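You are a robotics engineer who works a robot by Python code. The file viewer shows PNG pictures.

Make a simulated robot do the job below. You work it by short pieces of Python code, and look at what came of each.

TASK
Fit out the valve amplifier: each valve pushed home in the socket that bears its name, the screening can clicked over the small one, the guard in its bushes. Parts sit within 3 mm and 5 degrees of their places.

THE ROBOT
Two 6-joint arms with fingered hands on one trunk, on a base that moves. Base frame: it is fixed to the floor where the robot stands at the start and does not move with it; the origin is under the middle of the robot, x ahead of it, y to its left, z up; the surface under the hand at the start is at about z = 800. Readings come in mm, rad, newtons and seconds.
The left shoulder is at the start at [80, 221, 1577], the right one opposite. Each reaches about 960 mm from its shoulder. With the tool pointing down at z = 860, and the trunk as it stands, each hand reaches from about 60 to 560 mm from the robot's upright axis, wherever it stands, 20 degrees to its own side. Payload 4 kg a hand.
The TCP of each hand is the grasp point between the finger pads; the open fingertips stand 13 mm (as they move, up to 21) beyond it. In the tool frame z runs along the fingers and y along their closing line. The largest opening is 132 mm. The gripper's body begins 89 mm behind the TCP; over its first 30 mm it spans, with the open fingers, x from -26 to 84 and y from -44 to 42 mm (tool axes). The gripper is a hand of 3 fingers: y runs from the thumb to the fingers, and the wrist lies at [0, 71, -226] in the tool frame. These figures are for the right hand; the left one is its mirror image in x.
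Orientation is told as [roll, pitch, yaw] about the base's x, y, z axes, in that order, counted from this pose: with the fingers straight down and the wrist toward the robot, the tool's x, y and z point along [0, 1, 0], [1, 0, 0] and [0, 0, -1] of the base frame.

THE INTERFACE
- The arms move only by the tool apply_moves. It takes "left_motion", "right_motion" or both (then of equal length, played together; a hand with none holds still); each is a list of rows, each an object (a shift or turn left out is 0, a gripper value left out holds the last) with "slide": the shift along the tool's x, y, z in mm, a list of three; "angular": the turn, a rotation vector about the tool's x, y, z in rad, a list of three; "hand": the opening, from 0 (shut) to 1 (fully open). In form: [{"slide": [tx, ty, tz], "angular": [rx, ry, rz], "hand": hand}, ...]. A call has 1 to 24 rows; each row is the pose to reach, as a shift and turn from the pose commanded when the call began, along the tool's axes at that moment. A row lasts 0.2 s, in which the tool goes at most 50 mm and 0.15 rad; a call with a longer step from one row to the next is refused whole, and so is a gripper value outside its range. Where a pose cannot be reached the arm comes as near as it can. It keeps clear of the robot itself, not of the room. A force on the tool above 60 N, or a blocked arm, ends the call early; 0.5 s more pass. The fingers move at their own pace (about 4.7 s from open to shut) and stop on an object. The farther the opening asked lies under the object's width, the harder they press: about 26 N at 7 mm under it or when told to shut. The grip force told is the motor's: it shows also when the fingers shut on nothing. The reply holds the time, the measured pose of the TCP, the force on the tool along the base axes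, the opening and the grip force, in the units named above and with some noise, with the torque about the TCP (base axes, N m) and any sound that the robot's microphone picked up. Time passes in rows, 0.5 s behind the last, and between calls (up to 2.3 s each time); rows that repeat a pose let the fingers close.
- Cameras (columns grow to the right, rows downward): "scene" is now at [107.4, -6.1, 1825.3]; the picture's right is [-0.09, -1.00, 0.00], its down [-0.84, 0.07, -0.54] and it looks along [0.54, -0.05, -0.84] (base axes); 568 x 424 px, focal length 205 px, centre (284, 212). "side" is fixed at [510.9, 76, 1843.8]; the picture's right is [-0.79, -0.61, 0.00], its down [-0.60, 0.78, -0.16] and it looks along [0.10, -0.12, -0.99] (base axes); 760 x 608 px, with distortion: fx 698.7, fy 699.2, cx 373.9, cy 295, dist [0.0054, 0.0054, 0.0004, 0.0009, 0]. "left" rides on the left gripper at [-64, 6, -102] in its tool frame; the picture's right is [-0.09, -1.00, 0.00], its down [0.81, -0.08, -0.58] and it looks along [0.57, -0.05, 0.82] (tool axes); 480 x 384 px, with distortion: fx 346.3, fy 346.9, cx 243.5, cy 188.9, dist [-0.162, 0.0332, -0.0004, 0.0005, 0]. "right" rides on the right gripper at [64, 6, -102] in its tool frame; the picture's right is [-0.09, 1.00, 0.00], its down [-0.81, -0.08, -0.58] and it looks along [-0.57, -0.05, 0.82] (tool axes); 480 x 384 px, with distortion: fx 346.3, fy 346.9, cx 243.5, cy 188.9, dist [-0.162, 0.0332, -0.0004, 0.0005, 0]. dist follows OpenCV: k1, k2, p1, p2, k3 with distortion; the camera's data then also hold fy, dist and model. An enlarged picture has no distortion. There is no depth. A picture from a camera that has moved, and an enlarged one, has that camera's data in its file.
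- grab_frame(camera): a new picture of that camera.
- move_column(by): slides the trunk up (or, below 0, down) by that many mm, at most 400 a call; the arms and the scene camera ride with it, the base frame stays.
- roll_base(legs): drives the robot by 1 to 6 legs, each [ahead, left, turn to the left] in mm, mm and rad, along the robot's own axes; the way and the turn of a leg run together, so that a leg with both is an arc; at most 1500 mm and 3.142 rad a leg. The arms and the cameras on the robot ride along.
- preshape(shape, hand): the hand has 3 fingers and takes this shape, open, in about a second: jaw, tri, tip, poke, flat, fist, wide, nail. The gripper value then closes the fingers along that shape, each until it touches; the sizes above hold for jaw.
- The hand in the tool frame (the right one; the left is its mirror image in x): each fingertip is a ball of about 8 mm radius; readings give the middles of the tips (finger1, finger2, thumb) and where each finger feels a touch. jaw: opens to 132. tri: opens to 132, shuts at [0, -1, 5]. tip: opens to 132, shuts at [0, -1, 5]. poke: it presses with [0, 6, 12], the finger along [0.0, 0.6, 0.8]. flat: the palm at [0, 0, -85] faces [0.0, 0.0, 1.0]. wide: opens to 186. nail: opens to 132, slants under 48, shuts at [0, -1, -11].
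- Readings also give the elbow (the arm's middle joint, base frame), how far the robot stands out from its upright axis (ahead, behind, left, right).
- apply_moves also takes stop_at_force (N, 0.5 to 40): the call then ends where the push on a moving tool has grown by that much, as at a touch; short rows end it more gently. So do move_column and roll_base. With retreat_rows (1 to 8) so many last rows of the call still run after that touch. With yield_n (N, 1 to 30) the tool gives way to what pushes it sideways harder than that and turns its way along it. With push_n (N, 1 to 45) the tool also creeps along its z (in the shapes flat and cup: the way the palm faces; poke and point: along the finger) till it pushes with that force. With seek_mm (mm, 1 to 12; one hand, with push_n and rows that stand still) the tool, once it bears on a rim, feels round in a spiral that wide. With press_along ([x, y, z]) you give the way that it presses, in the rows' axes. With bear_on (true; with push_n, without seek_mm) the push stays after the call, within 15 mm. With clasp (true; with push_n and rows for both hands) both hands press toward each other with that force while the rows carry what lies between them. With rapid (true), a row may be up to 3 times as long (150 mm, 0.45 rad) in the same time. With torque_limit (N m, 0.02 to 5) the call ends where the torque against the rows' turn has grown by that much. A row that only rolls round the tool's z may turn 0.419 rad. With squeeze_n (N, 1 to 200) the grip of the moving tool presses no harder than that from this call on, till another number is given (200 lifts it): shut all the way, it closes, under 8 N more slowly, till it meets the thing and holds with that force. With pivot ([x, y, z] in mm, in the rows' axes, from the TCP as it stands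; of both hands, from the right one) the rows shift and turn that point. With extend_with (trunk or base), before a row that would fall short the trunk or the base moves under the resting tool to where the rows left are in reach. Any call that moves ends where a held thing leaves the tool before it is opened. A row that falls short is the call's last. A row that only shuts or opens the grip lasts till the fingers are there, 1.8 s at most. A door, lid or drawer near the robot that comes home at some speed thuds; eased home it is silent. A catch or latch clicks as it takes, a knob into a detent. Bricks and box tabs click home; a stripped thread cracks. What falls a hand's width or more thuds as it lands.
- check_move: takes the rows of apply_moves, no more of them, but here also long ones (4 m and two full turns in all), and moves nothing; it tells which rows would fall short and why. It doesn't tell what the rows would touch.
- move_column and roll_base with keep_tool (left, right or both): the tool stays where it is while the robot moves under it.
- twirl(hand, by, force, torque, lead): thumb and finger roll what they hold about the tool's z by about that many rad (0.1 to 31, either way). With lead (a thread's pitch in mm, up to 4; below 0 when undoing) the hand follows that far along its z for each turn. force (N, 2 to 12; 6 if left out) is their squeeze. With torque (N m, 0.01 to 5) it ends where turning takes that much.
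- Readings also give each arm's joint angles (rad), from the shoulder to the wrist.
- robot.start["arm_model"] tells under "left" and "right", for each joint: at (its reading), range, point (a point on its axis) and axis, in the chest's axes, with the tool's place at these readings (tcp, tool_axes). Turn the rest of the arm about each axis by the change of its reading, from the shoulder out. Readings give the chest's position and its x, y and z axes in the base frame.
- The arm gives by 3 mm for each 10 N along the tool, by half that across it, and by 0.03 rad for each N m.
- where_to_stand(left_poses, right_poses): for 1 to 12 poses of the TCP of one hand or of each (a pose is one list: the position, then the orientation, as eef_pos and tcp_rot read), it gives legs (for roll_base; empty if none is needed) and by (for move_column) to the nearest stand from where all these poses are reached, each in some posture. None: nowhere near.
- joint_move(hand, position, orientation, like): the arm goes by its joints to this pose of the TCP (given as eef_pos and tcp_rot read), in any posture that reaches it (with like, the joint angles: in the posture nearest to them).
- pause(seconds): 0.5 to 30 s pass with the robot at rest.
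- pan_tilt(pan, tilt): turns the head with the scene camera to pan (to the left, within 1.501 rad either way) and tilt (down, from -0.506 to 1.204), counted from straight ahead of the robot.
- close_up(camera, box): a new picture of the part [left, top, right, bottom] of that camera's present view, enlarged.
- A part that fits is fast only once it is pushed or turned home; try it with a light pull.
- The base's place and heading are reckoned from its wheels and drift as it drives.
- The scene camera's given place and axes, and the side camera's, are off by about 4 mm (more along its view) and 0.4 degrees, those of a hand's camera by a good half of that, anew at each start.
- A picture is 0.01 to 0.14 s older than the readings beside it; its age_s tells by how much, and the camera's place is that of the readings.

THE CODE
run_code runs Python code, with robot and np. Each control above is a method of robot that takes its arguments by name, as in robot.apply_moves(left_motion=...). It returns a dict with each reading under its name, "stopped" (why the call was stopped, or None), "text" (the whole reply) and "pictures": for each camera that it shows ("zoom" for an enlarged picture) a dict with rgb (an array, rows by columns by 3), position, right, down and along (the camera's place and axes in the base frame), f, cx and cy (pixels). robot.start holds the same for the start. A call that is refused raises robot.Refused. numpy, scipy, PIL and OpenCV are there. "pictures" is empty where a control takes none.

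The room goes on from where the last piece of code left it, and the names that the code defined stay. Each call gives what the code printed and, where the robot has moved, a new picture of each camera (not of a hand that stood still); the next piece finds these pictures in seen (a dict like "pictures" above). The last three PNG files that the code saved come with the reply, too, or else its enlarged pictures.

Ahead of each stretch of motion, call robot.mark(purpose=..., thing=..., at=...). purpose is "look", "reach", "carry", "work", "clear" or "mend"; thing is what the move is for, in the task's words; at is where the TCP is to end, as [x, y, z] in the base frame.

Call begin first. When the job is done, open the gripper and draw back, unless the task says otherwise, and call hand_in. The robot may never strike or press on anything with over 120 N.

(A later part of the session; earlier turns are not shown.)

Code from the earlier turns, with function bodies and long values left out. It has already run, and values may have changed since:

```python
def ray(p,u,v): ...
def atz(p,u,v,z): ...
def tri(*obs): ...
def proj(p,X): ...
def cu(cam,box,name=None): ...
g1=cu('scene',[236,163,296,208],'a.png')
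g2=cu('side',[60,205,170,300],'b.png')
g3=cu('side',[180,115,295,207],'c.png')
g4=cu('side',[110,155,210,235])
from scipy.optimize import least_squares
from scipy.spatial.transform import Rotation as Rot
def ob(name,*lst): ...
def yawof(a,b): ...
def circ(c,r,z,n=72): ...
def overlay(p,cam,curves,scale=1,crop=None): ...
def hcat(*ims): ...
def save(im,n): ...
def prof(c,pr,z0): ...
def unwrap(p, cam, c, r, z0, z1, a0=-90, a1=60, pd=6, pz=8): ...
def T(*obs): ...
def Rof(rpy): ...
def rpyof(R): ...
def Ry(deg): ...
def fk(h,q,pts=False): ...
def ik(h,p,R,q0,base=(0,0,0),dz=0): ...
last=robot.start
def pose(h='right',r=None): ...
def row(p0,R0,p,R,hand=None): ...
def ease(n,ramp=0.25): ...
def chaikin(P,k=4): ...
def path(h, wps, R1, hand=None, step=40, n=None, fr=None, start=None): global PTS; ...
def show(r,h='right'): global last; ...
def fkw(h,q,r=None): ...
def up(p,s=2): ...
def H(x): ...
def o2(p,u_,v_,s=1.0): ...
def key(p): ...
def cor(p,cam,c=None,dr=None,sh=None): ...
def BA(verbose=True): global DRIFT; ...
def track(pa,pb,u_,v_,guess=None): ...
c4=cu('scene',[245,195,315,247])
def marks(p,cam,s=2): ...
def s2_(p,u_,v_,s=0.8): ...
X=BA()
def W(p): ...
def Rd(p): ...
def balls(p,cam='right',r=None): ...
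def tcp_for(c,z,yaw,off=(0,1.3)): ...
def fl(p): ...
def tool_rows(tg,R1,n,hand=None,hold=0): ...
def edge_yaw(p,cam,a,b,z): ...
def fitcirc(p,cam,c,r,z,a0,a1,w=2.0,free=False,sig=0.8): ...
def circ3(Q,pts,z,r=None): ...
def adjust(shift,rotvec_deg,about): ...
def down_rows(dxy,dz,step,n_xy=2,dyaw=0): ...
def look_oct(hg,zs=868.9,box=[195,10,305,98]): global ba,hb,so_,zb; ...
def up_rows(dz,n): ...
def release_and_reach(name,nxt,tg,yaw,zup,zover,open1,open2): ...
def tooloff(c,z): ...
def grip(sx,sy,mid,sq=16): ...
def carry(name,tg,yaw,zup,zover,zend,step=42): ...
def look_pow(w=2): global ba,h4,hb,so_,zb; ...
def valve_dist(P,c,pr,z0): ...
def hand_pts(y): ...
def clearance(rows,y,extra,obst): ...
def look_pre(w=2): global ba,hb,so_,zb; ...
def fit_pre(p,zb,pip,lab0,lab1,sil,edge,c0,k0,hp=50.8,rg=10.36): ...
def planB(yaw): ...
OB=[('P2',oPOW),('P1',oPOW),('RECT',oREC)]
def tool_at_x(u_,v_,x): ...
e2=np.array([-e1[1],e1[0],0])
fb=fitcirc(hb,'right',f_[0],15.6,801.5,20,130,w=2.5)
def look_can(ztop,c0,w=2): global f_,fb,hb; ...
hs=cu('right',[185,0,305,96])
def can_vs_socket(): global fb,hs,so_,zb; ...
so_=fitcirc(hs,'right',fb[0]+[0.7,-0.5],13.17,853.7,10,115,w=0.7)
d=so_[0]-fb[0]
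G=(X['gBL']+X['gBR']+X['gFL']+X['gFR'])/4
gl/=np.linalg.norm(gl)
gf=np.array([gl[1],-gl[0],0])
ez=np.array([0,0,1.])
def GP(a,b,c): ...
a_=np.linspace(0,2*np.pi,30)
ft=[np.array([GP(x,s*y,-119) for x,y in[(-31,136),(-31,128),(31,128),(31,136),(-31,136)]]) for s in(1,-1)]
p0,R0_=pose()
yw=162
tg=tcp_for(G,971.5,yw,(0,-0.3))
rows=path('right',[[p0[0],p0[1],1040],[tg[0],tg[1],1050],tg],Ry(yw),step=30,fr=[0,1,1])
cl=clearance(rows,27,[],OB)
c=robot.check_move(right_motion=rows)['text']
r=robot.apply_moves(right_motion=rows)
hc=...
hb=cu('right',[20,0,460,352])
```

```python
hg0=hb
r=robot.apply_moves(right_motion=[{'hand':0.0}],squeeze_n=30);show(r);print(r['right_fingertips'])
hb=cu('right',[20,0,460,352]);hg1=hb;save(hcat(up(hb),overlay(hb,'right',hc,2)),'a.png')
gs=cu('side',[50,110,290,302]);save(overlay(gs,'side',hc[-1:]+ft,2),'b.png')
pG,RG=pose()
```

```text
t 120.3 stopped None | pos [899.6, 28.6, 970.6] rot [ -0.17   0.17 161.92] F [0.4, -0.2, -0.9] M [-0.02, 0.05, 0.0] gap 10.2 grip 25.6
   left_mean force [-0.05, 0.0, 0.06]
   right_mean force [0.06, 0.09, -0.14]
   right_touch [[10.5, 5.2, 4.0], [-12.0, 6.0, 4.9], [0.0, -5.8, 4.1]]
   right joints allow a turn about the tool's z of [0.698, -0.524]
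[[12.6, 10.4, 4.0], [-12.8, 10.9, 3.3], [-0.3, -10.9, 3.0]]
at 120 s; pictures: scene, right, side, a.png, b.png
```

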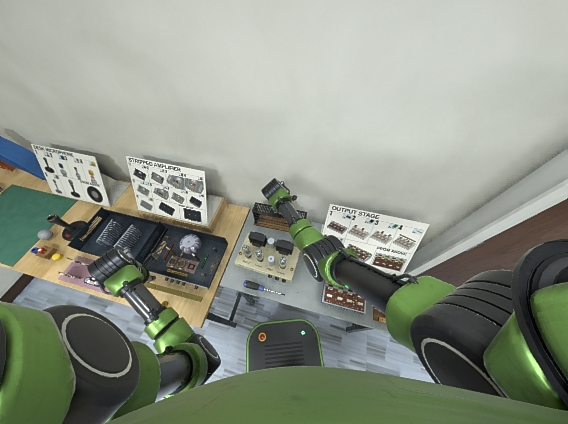

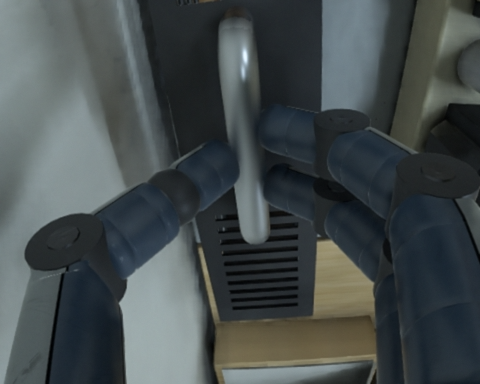

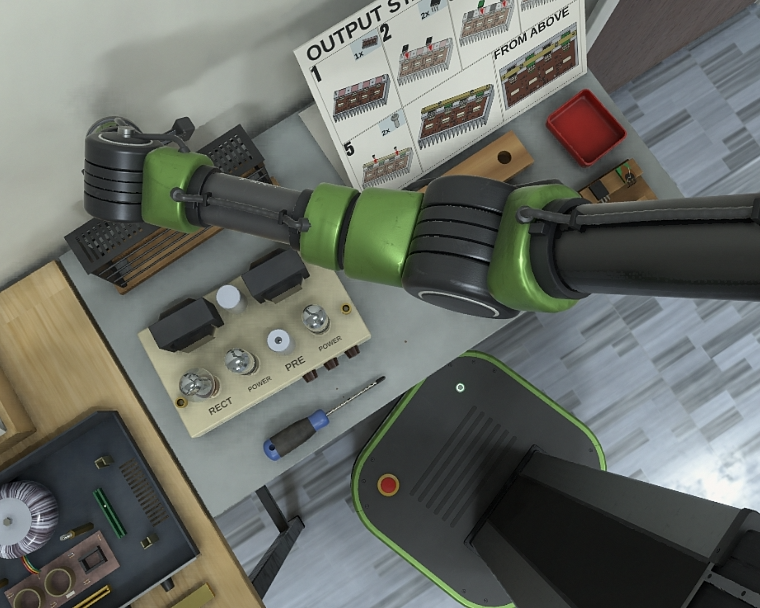

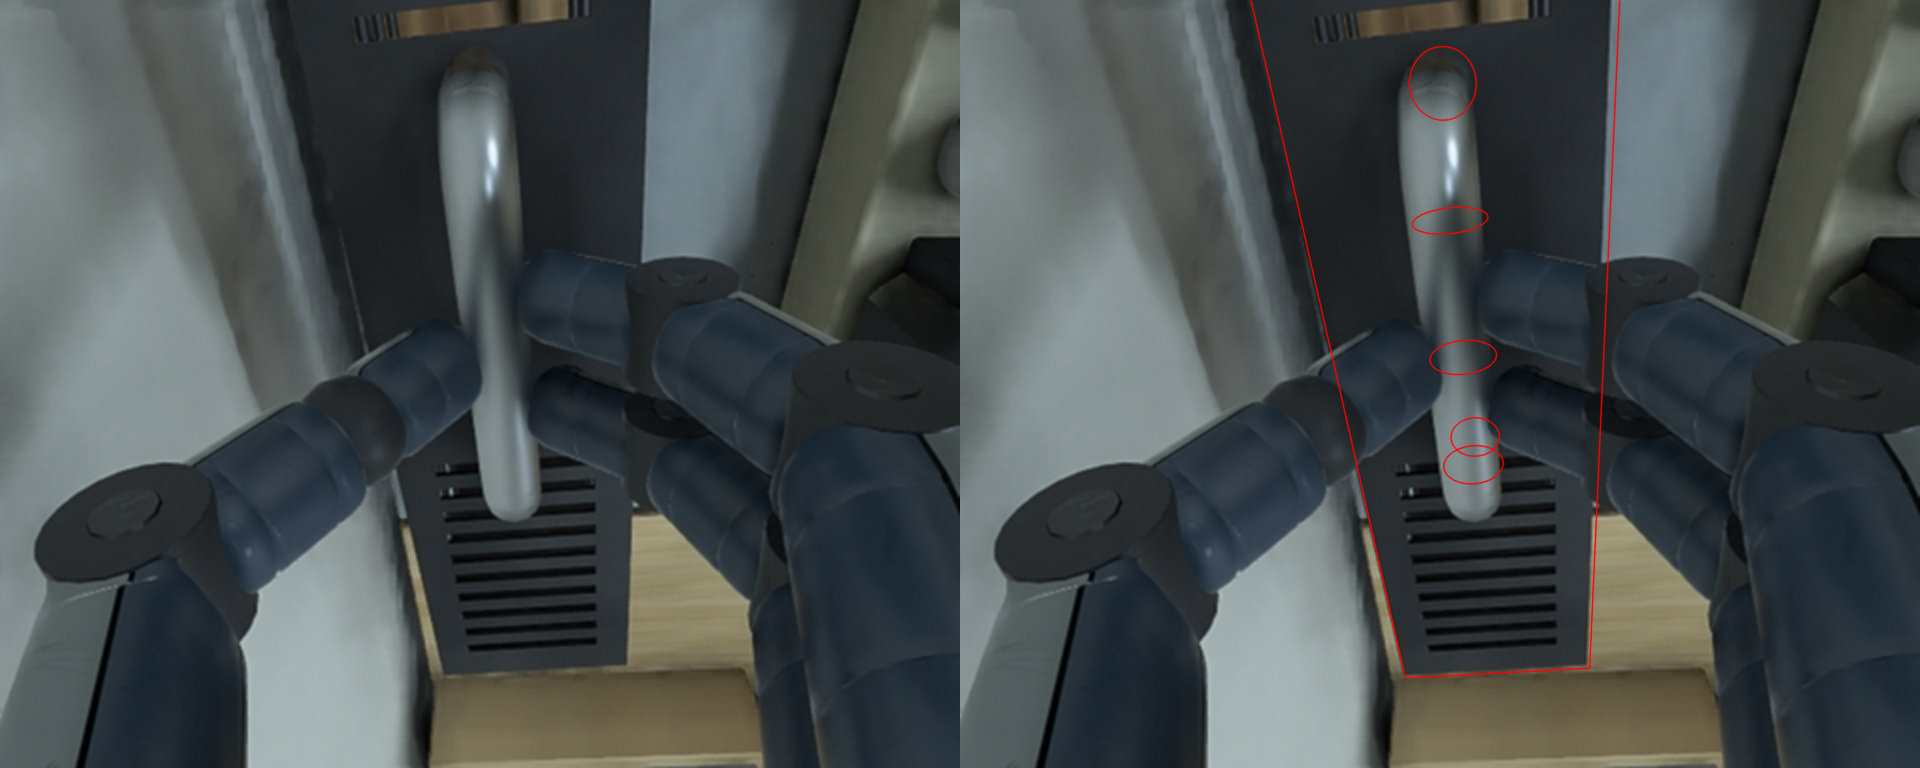

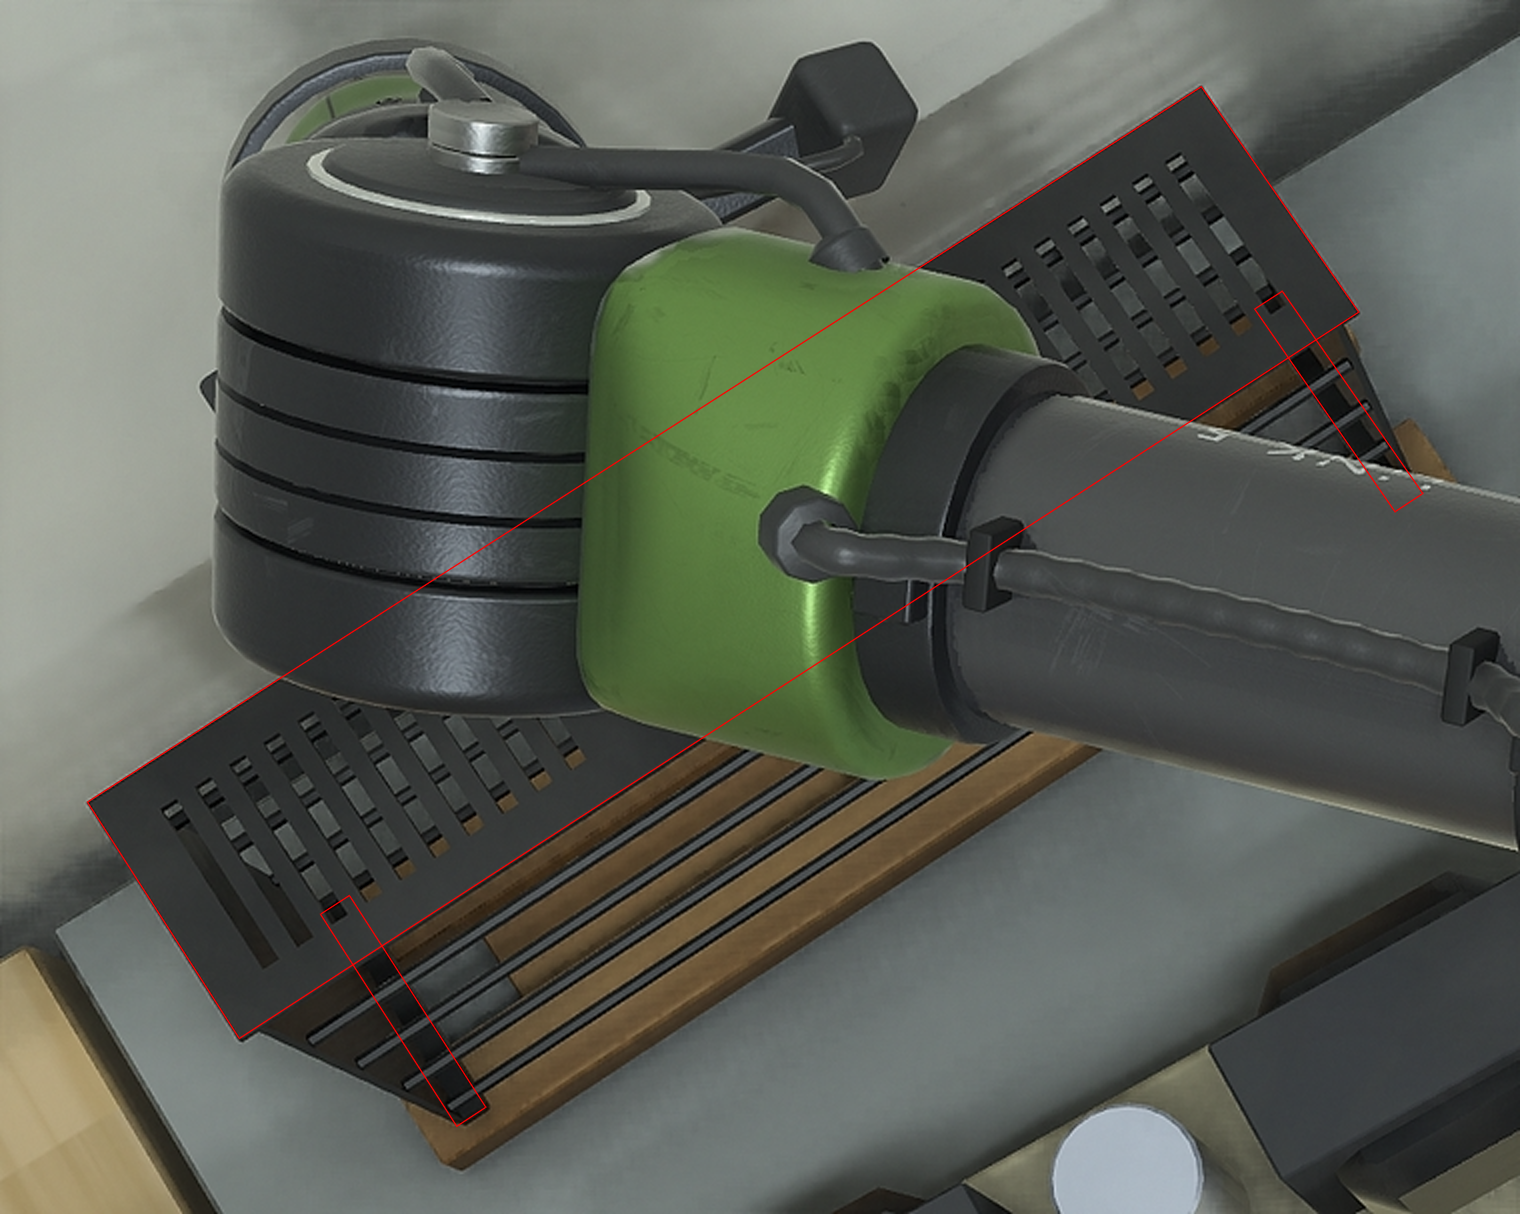

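```python
BC=(X['bushL']+X['bushR'])/2;bl_=X['bushL']-X['bushR'];yawB=np.degrees(np.arctan2(-bl_[0],bl_[1]));print(BC,yawB)
Rz=Rot.from_euler('z',yawB+18.0,degrees=True).as_matrix();R1=Rz@RG
foot=RG.T@(Rd(G+[0.6,-0.3,-122.5])-pG)
tg=Rd([BC[0],BC[1],968])-R1@foot
p0,R0_=pose()
rows=path('right',[[p0[0]-4,p0[1]+1,1150],[tg[0],tg[1],1152],tg],R1,step=27,fr=[0,1,1])
c=robot.check_move(right_motion=rows)['text'];print(len(rows),c,PTS.round())
assert c.startswith('every row')
robot.mark(purpose='carry',thing='guard',at=fl([tg[0],tg[1],1021]))
r=robot.apply_moves(right_motion=rows);show(r);print(tg)
hb=cu('right',[20,0,460,352]);save(hcat(up(hg1),up(hb)),'a.png')
```

```text
[675.78991323 113.57961316 867.18168406] -22.661818124901263
19 every row is in reach
right fingertips at the last pose, as now bent (base frame): [[659.0, 107.0, 1120.0], [668.0, 129.0, 1120.0], [684.0, 110.0, 1121.0]] [[ 899.   29.  976.    0.]
 [ 899.   29.  988.    0.]
 [ 899.   29. 1004.    0.]
 [ 898.   29. 1027.    0.]
 [ 897.   29. 1052.    0.]
 [ 894.   31. 1078.    0.]
 [ 887.   33. 1103.    0.]
 [ 873.   38. 1124.    0.]
 [ 853.   46. 1138.    0.]
 [ 830.   55. 1146.    0.]
 [ 806.   64. 1150.    0.]
 [ 782.   73. 1151.    1.]
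 [ 758.   83. 1151.    1.]
 [ 734.   92. 1150.    1.]
 [ 710.  101. 1149.    1.]
 [ 689.  109. 1146.    1.]
 [ 676.  115. 1138.    1.]
 [ 674.  115. 1128.    1.]
 [ 674.  115. 1122.    1.]]
t 124.5 stopped None | pos [672.8, 114.0, 1122.9] rot [ -0.06  -0.11 157.51] F [-0.1, -0.3, -2.1] M [0.0, 0.01, 0.0] gap 9.8 grip 26.3
   right_touch [[10.9, 5.2, 5.3], [-11.8, 5.9, 4.8], [0.0, -6.4, 3.3]]
   right joints allow a turn about the tool's z of [0.349, -0.873]
[ 673.62561219  115.45049129 1121.81244471]
at 125 s; pictures: scene, right, side, a.png
```

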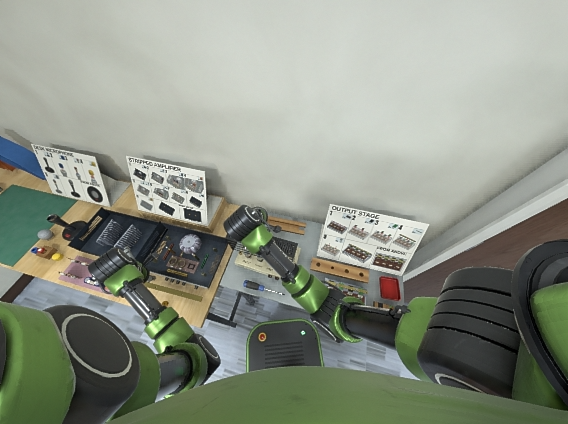

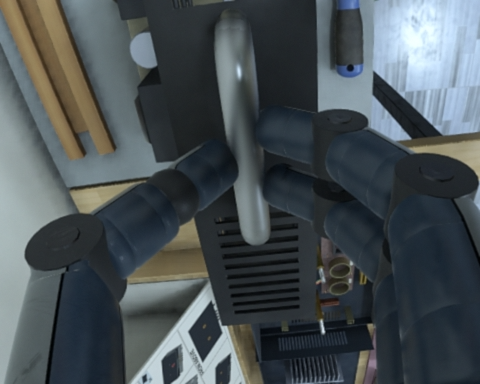

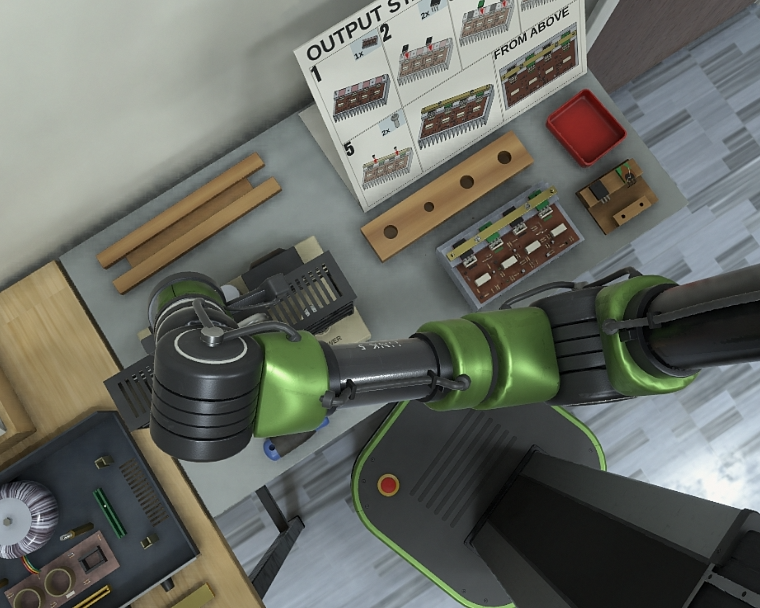

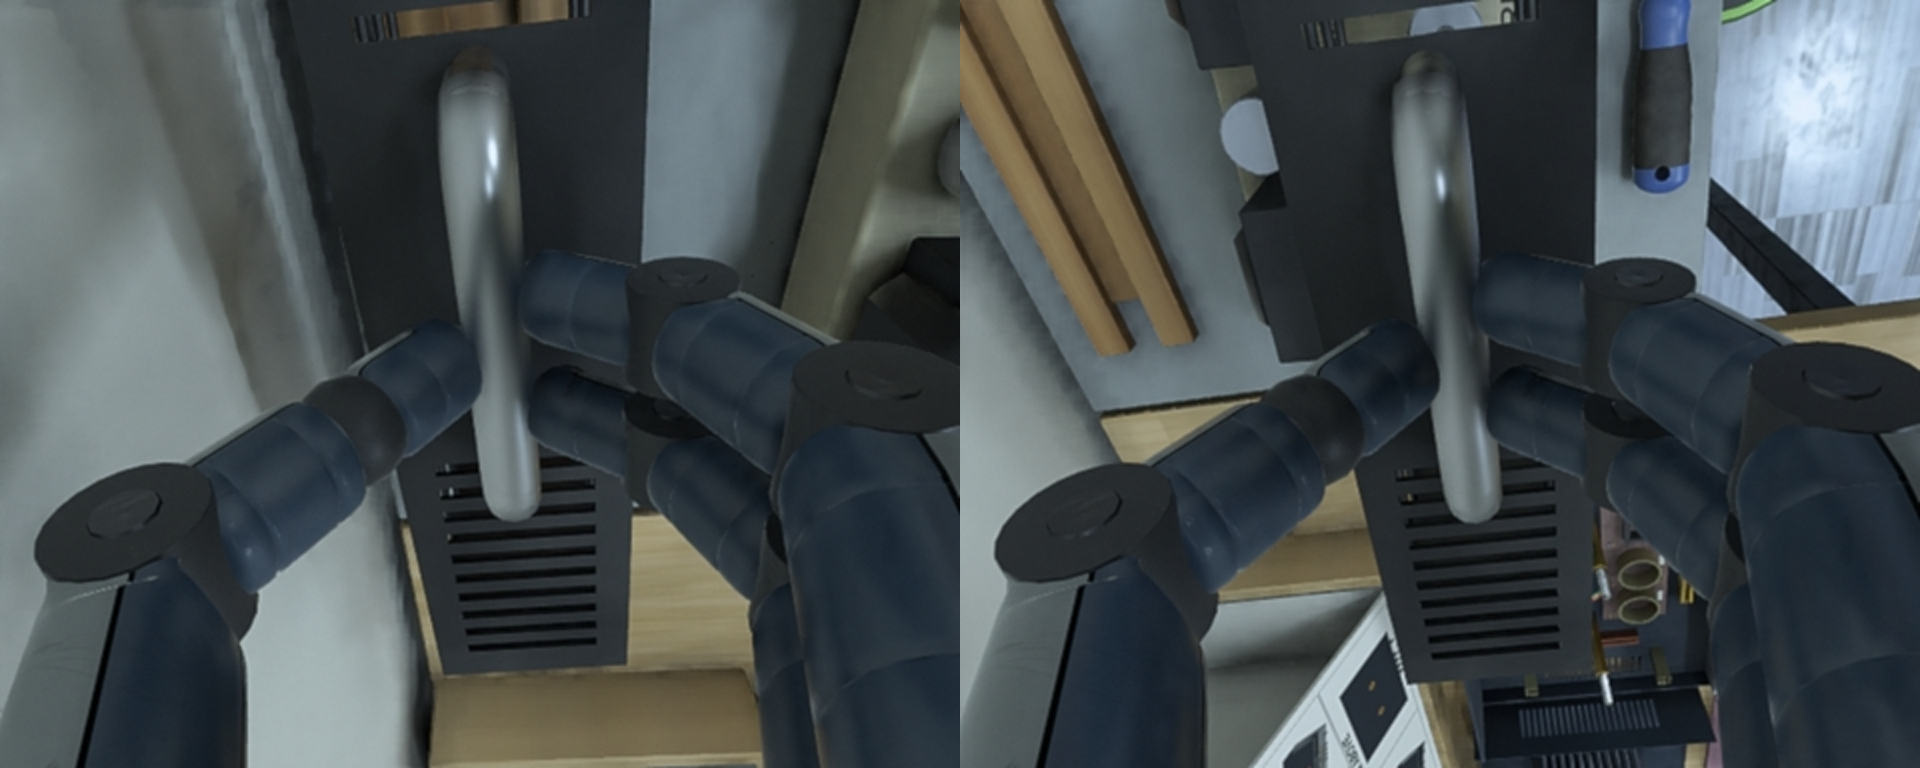

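```python
def gviews():
    global ga,gb,gc_,gd
    p0,R0=pose();c=W(p0+R0@foot)+[0,0,55]
    def bx(cam,P,w):
        uv=proj(cor(seen_now[cam],cam),P)[0];h=w*(0.8 if cam=='side' else 0.746);return [uv[0]-w/2,uv[1]-h/2,uv[0]+w/2,uv[1]+h/2]
    seen_now={k:robot.grab_frame(camera=k)['pictures'][k] for k in('side','scene')}
    ga=cu('side',bx('side',c-128*e2,125));gb=cu('side',bx('side',c+128*e2,125));gc_=cu('scene',bx('scene',c-125*e2,46));gd=cu('scene',bx('scene',c+125*e2,46))
    save(hcat(gb['rgb'],ga['rgb']),'a.png');save(hcat(up(gd,1.5),up(gc_,1.5)),'b.png')
gviews()
```

```text
at 125 s; pictures: a.png, b.png
```

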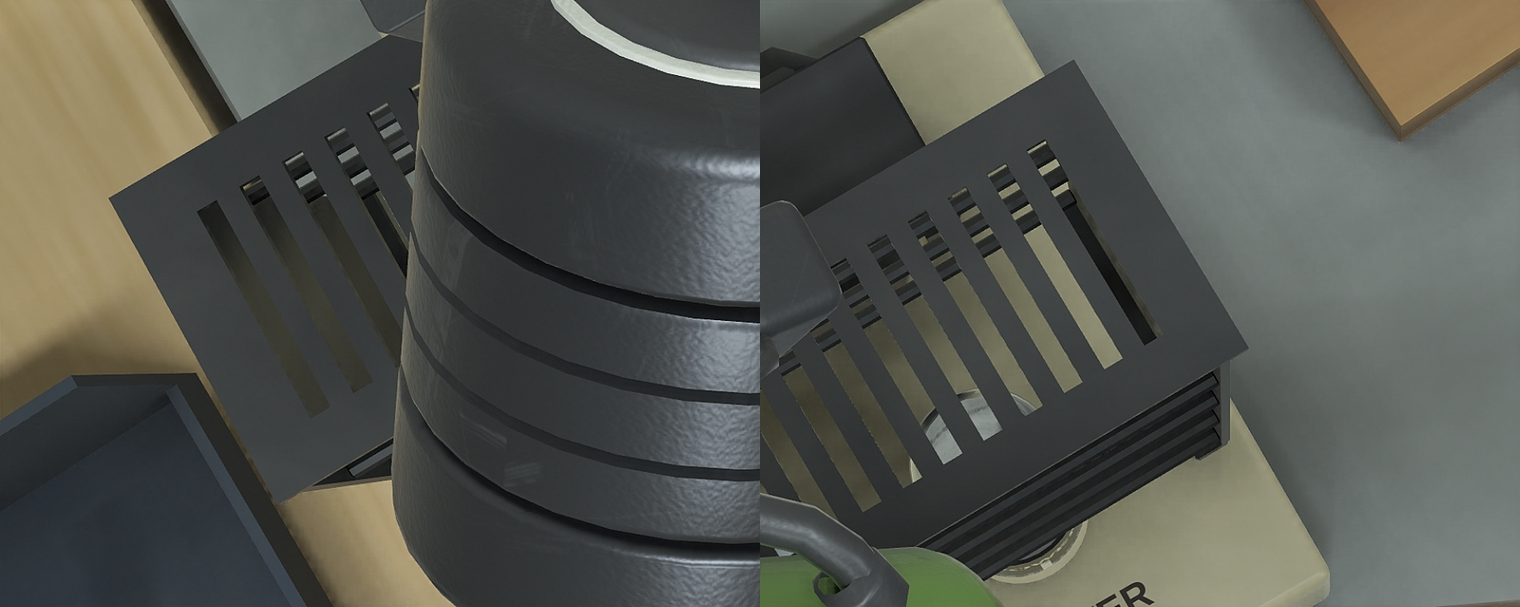

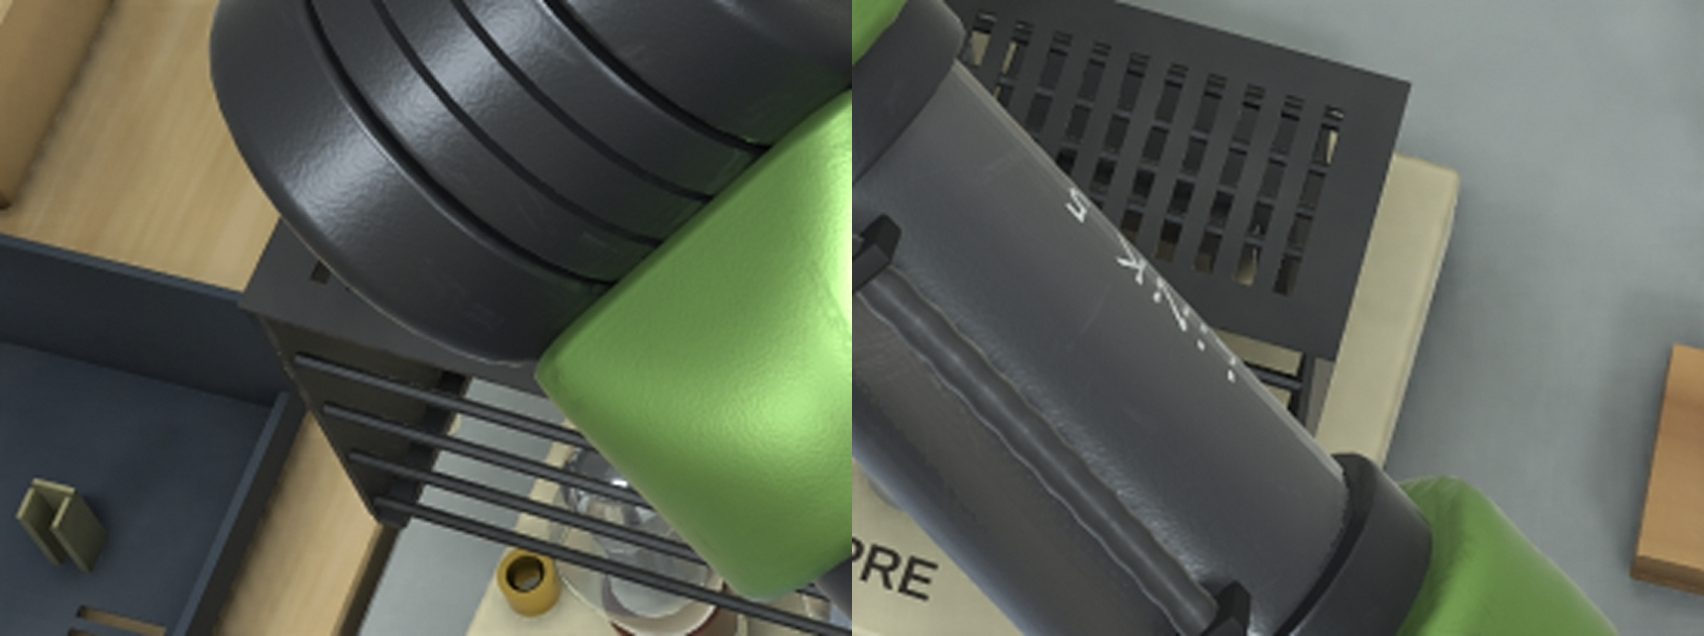

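```python
GM={'BL':(30.9,139.55,0),'FL':(-30.9,139.55,0),'BR':(30.9,-139.55,0),'FR':(-30.9,-139.55,0),'fR':(-30.4,-135.4,-122.5),'fL':(-30.6,135.1,-122.5)}
def S15(x): return (x+.5)/1.5-.5
def gfit(obs,ref):
    p0,R0=pose();c0=W(p0+R0@foot)+[0,0,122.5]
    def f(x):
        R=Rot.from_rotvec([x[3],x[4],0]).as_matrix()@Rot.from_euler('z',x[5]).as_matrix();sh=np.array([0,0,0,x[6],x[7],0]);r=[]
        for n,cam,p,a,b,s in obs: r+=list((proj(cor(p,cam,sh=sh if cam=='scene' else None),x[:3]+R@GM[n])[0]-[a,b])/s)
        for n,p,a,b in ref: r+=list((proj(cor(p,'scene',sh=sh),X[n])[0]-[a,b])/0.7)
        return r+[x[6]/.001,x[7]/.001,(x[2]-c0[2])/1.5]
    s=least_squares(f,[*c0,0,0,np.radians(-22.6),0,0],x_scale='jac');x=s.x
    R=Rot.from_rotvec([x[3],x[4],0]).as_matrix()@Rot.from_euler('z',x[5]).as_matrix()
    print('top',x[:3].round(1),'hand says',c0.round(1),'tilt/yaw',np.degrees(x[3:6]).round(2),x[6:].round(4),np.round(s.fun,1))
    for n,sg in(('bushL',1),('bushR',-1)): print(n,(x[:3]+R@[0,sg*131.7,-128]-X[n]).round(1))
    return x[:3],R
gc0,gR=gfit([('BL','side',gb,108,197,1),('FL','side',gb,275,504,1.5),('BR','side',ga,314,60,1),('FR','side',ga,488,349,1),('fR','side',ga,469,443,2),
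 ('FL','scene',gd,S15(237),S15(306),1.5),('fL','scene',gd,S15(378),S15(523),1.5),('BR','scene',gc_,S15(559),S15(82),1),('FR','scene',gc_,S15(482),S15(359),1.5)],[('bushL',gd,S15(524),S15(572))])
```

```text
top [ 675.9  113.2 1092.4] hand says [ 674.1  112.1 1091.6] tilt/yaw [  0.41  -1.38 -21.52] [ 0.0002 -0.0004] [ 0.6 -0.2  0.7 -0.4 -0.2  0.3  0.3 -0.5  0.5 -0.1 -0.8 -0.3 -0.7 -1.  -1.2 -0.1 -0.7 -0.3  1.7  0.8  0.2 -0.4  0.6]
bushL [ 0.8  1.6 99.3]
bushR [ 5.6 -0.4 95.2]
at 125 s; pictures: none, as the robot has not moved
```

```python
def gcorrect(dz,step,nfix,k=0.85,force=3):
    Rw=Rot.from_euler('z',yawB,degrees=True).as_matrix();rv=Rot.from_matrix(Rw@gR.T).as_rotvec();mid=gc0+gR@[0,0,-128];d=(BC-mid)[:2]*k
    p0,R0=pose();n=int(np.ceil(dz/step));rows=[]
    for i in range(1,n+1):
        s=min(1,i/nfix);t,R=adjust([d[0]*s,d[1]*s,-dz*i/n],np.degrees(rv)*s*k,mid);rows.append(row(p0,R0,t,R))
    r=robot.apply_moves(right_motion=rows,stop_at_force=force);show(r);print('aim',t.round(1),np.degrees(rpyof(R)).round(2))
gcorrect(81,4.8,4,k=0.9)
gviews()
```

```text
t 128.4 stopped None | pos [674.3, 115.8, 1043.3] rot [  0.46  -1.09 156.3 ] F [-0.9, -0.5, -2.6] M [0.01, -0.02, 0.0] gap 8.4 grip 25.9
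   right_touch [[10.8, 4.9, 5.1], [-11.5, 6.3, 4.8], [0.0, -6.3, 4.9]]
   right joints allow a turn about the tool's z of [0.698, -0.873]
aim [ 673.4  114.5 1042. ] [  0.76  -1.12 156.47]
at 128 s; pictures: scene, right, side, a.png, b.png
```

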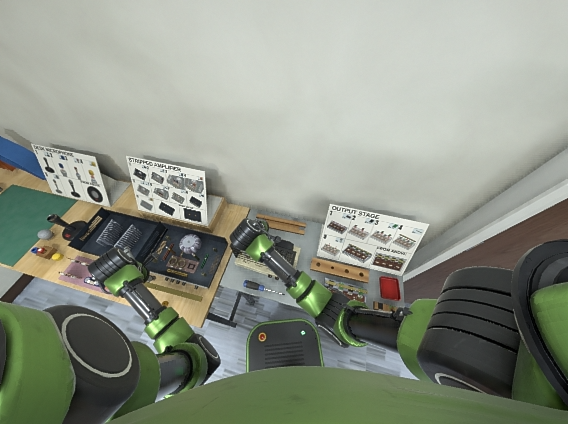

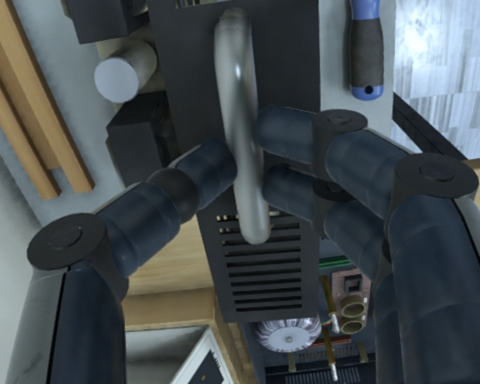

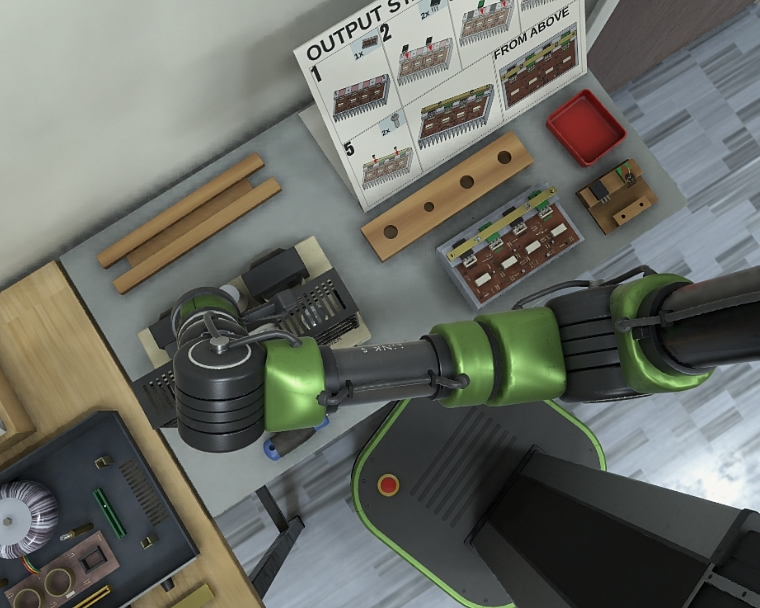

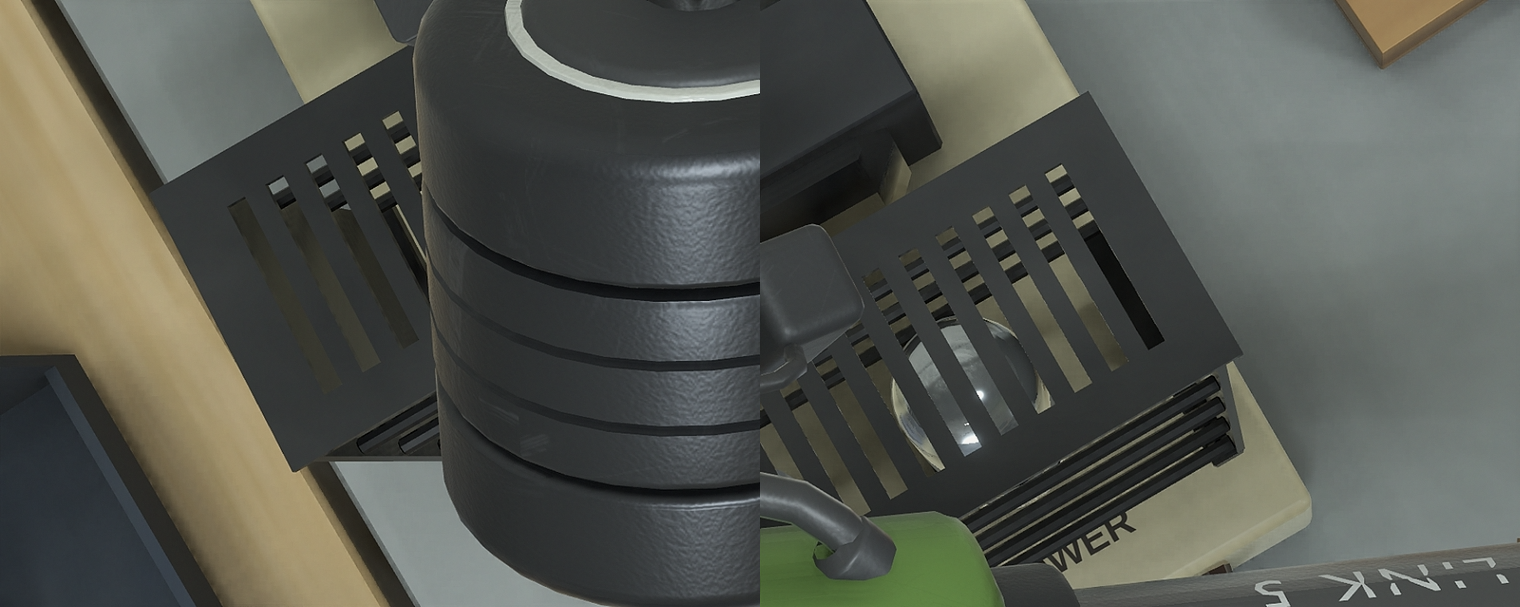

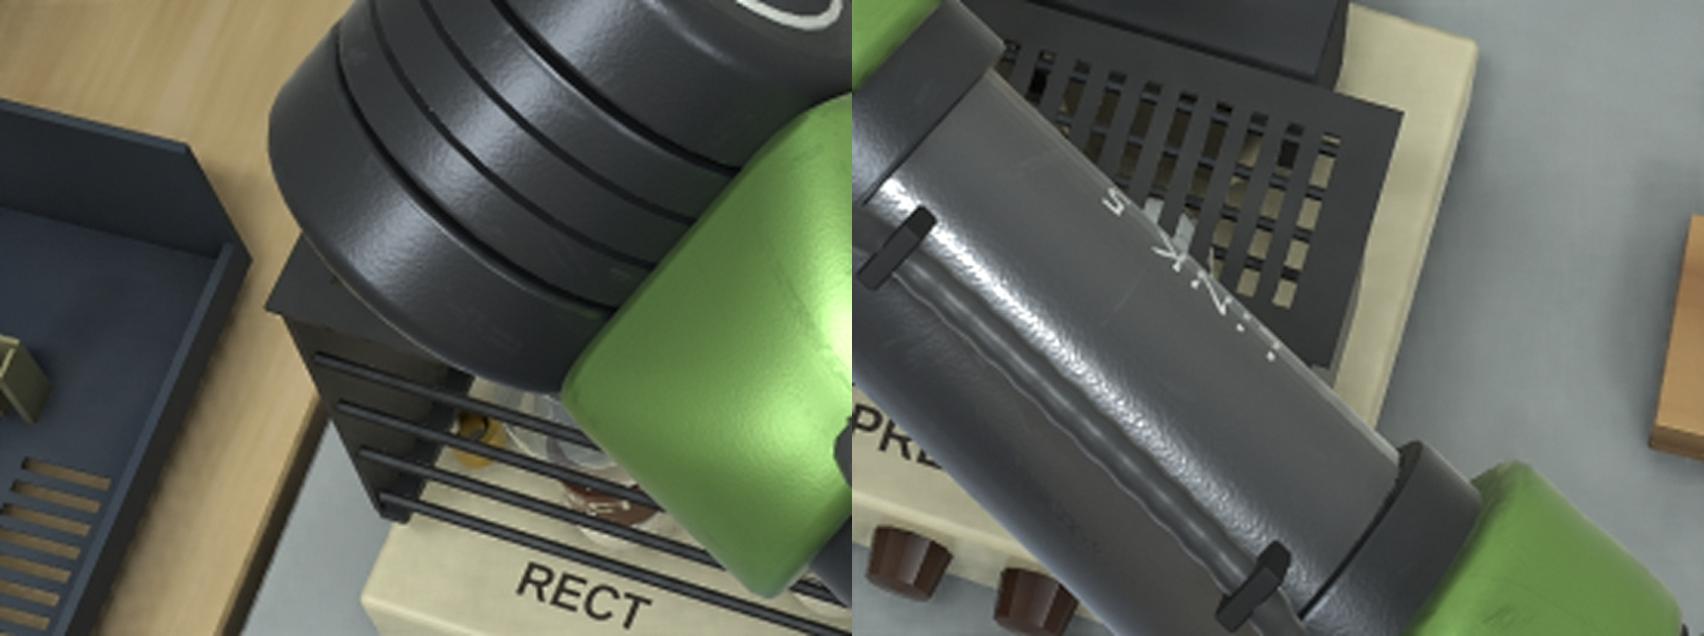

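```python
gc0,gR=gfit([('BL','side',gb,148,193,1.5),('FL','side',gb,293,472,1),('BR','side',ga,327,91,1),('FR','side',ga,483,355,1),('fR','side',ga,484,452,2),
 ('FL','scene',gd,S15(263),S15(308),1.2),('fL','scene',gd,S15(382),S15(518),1.5),('BR','scene',gc_,S15(552),S15(112),1),('FR','scene',gc_,S15(478),S15(368),1.5)],[])
```

```text
top [ 674.8  114.5 1011.9] hand says [ 672.7  113.7 1012. ] tilt/yaw [  0.79   1.65 -22.28] [ 0.0006 -0.0007] [ 0.7  0.5 -0.8  0.2  0.9  0.8 -0.5 -1.2  0.2 -0.6  0.5  0.  -0.1 -0.4 -0.3  0.3 -0.5 -0.4  0.6 -0.7 -0.1]
bushL [-5.4  3.1 17.1]
bushR [-3.8  2.4 16.6]
at 128 s; pictures: none, as the robot has not moved
```

```python
hg2=cu('right',[20,0,460,352])
gcorrect(4,1.4,3,k=0.8)
gviews();hg3=cu('right',[20,0,460,352]);save(hcat(up(hg2),up(hg3)),'c.png')
```

```text
t 129.4 stopped None | pos [673.5, 114.1, 1039.1] rot [  0.52   0.34 156.02] F [-0.4, 0.0, -3.4] M [0.03, 0.02, 0.02] gap 8.4 grip 26.1
   right_touch [[10.9, 5.1, 5.4], [-11.7, 6.3, 5.2], [0.2, -6.6, 5.3]]
   right joints allow a turn about the tool's z of [0.698, -0.873]
aim [ 674.3  115.4 1039.4] [  0.51   0.37 155.99]
at 129 s; pictures: scene, right, side, a.png, b.png, c.png
```

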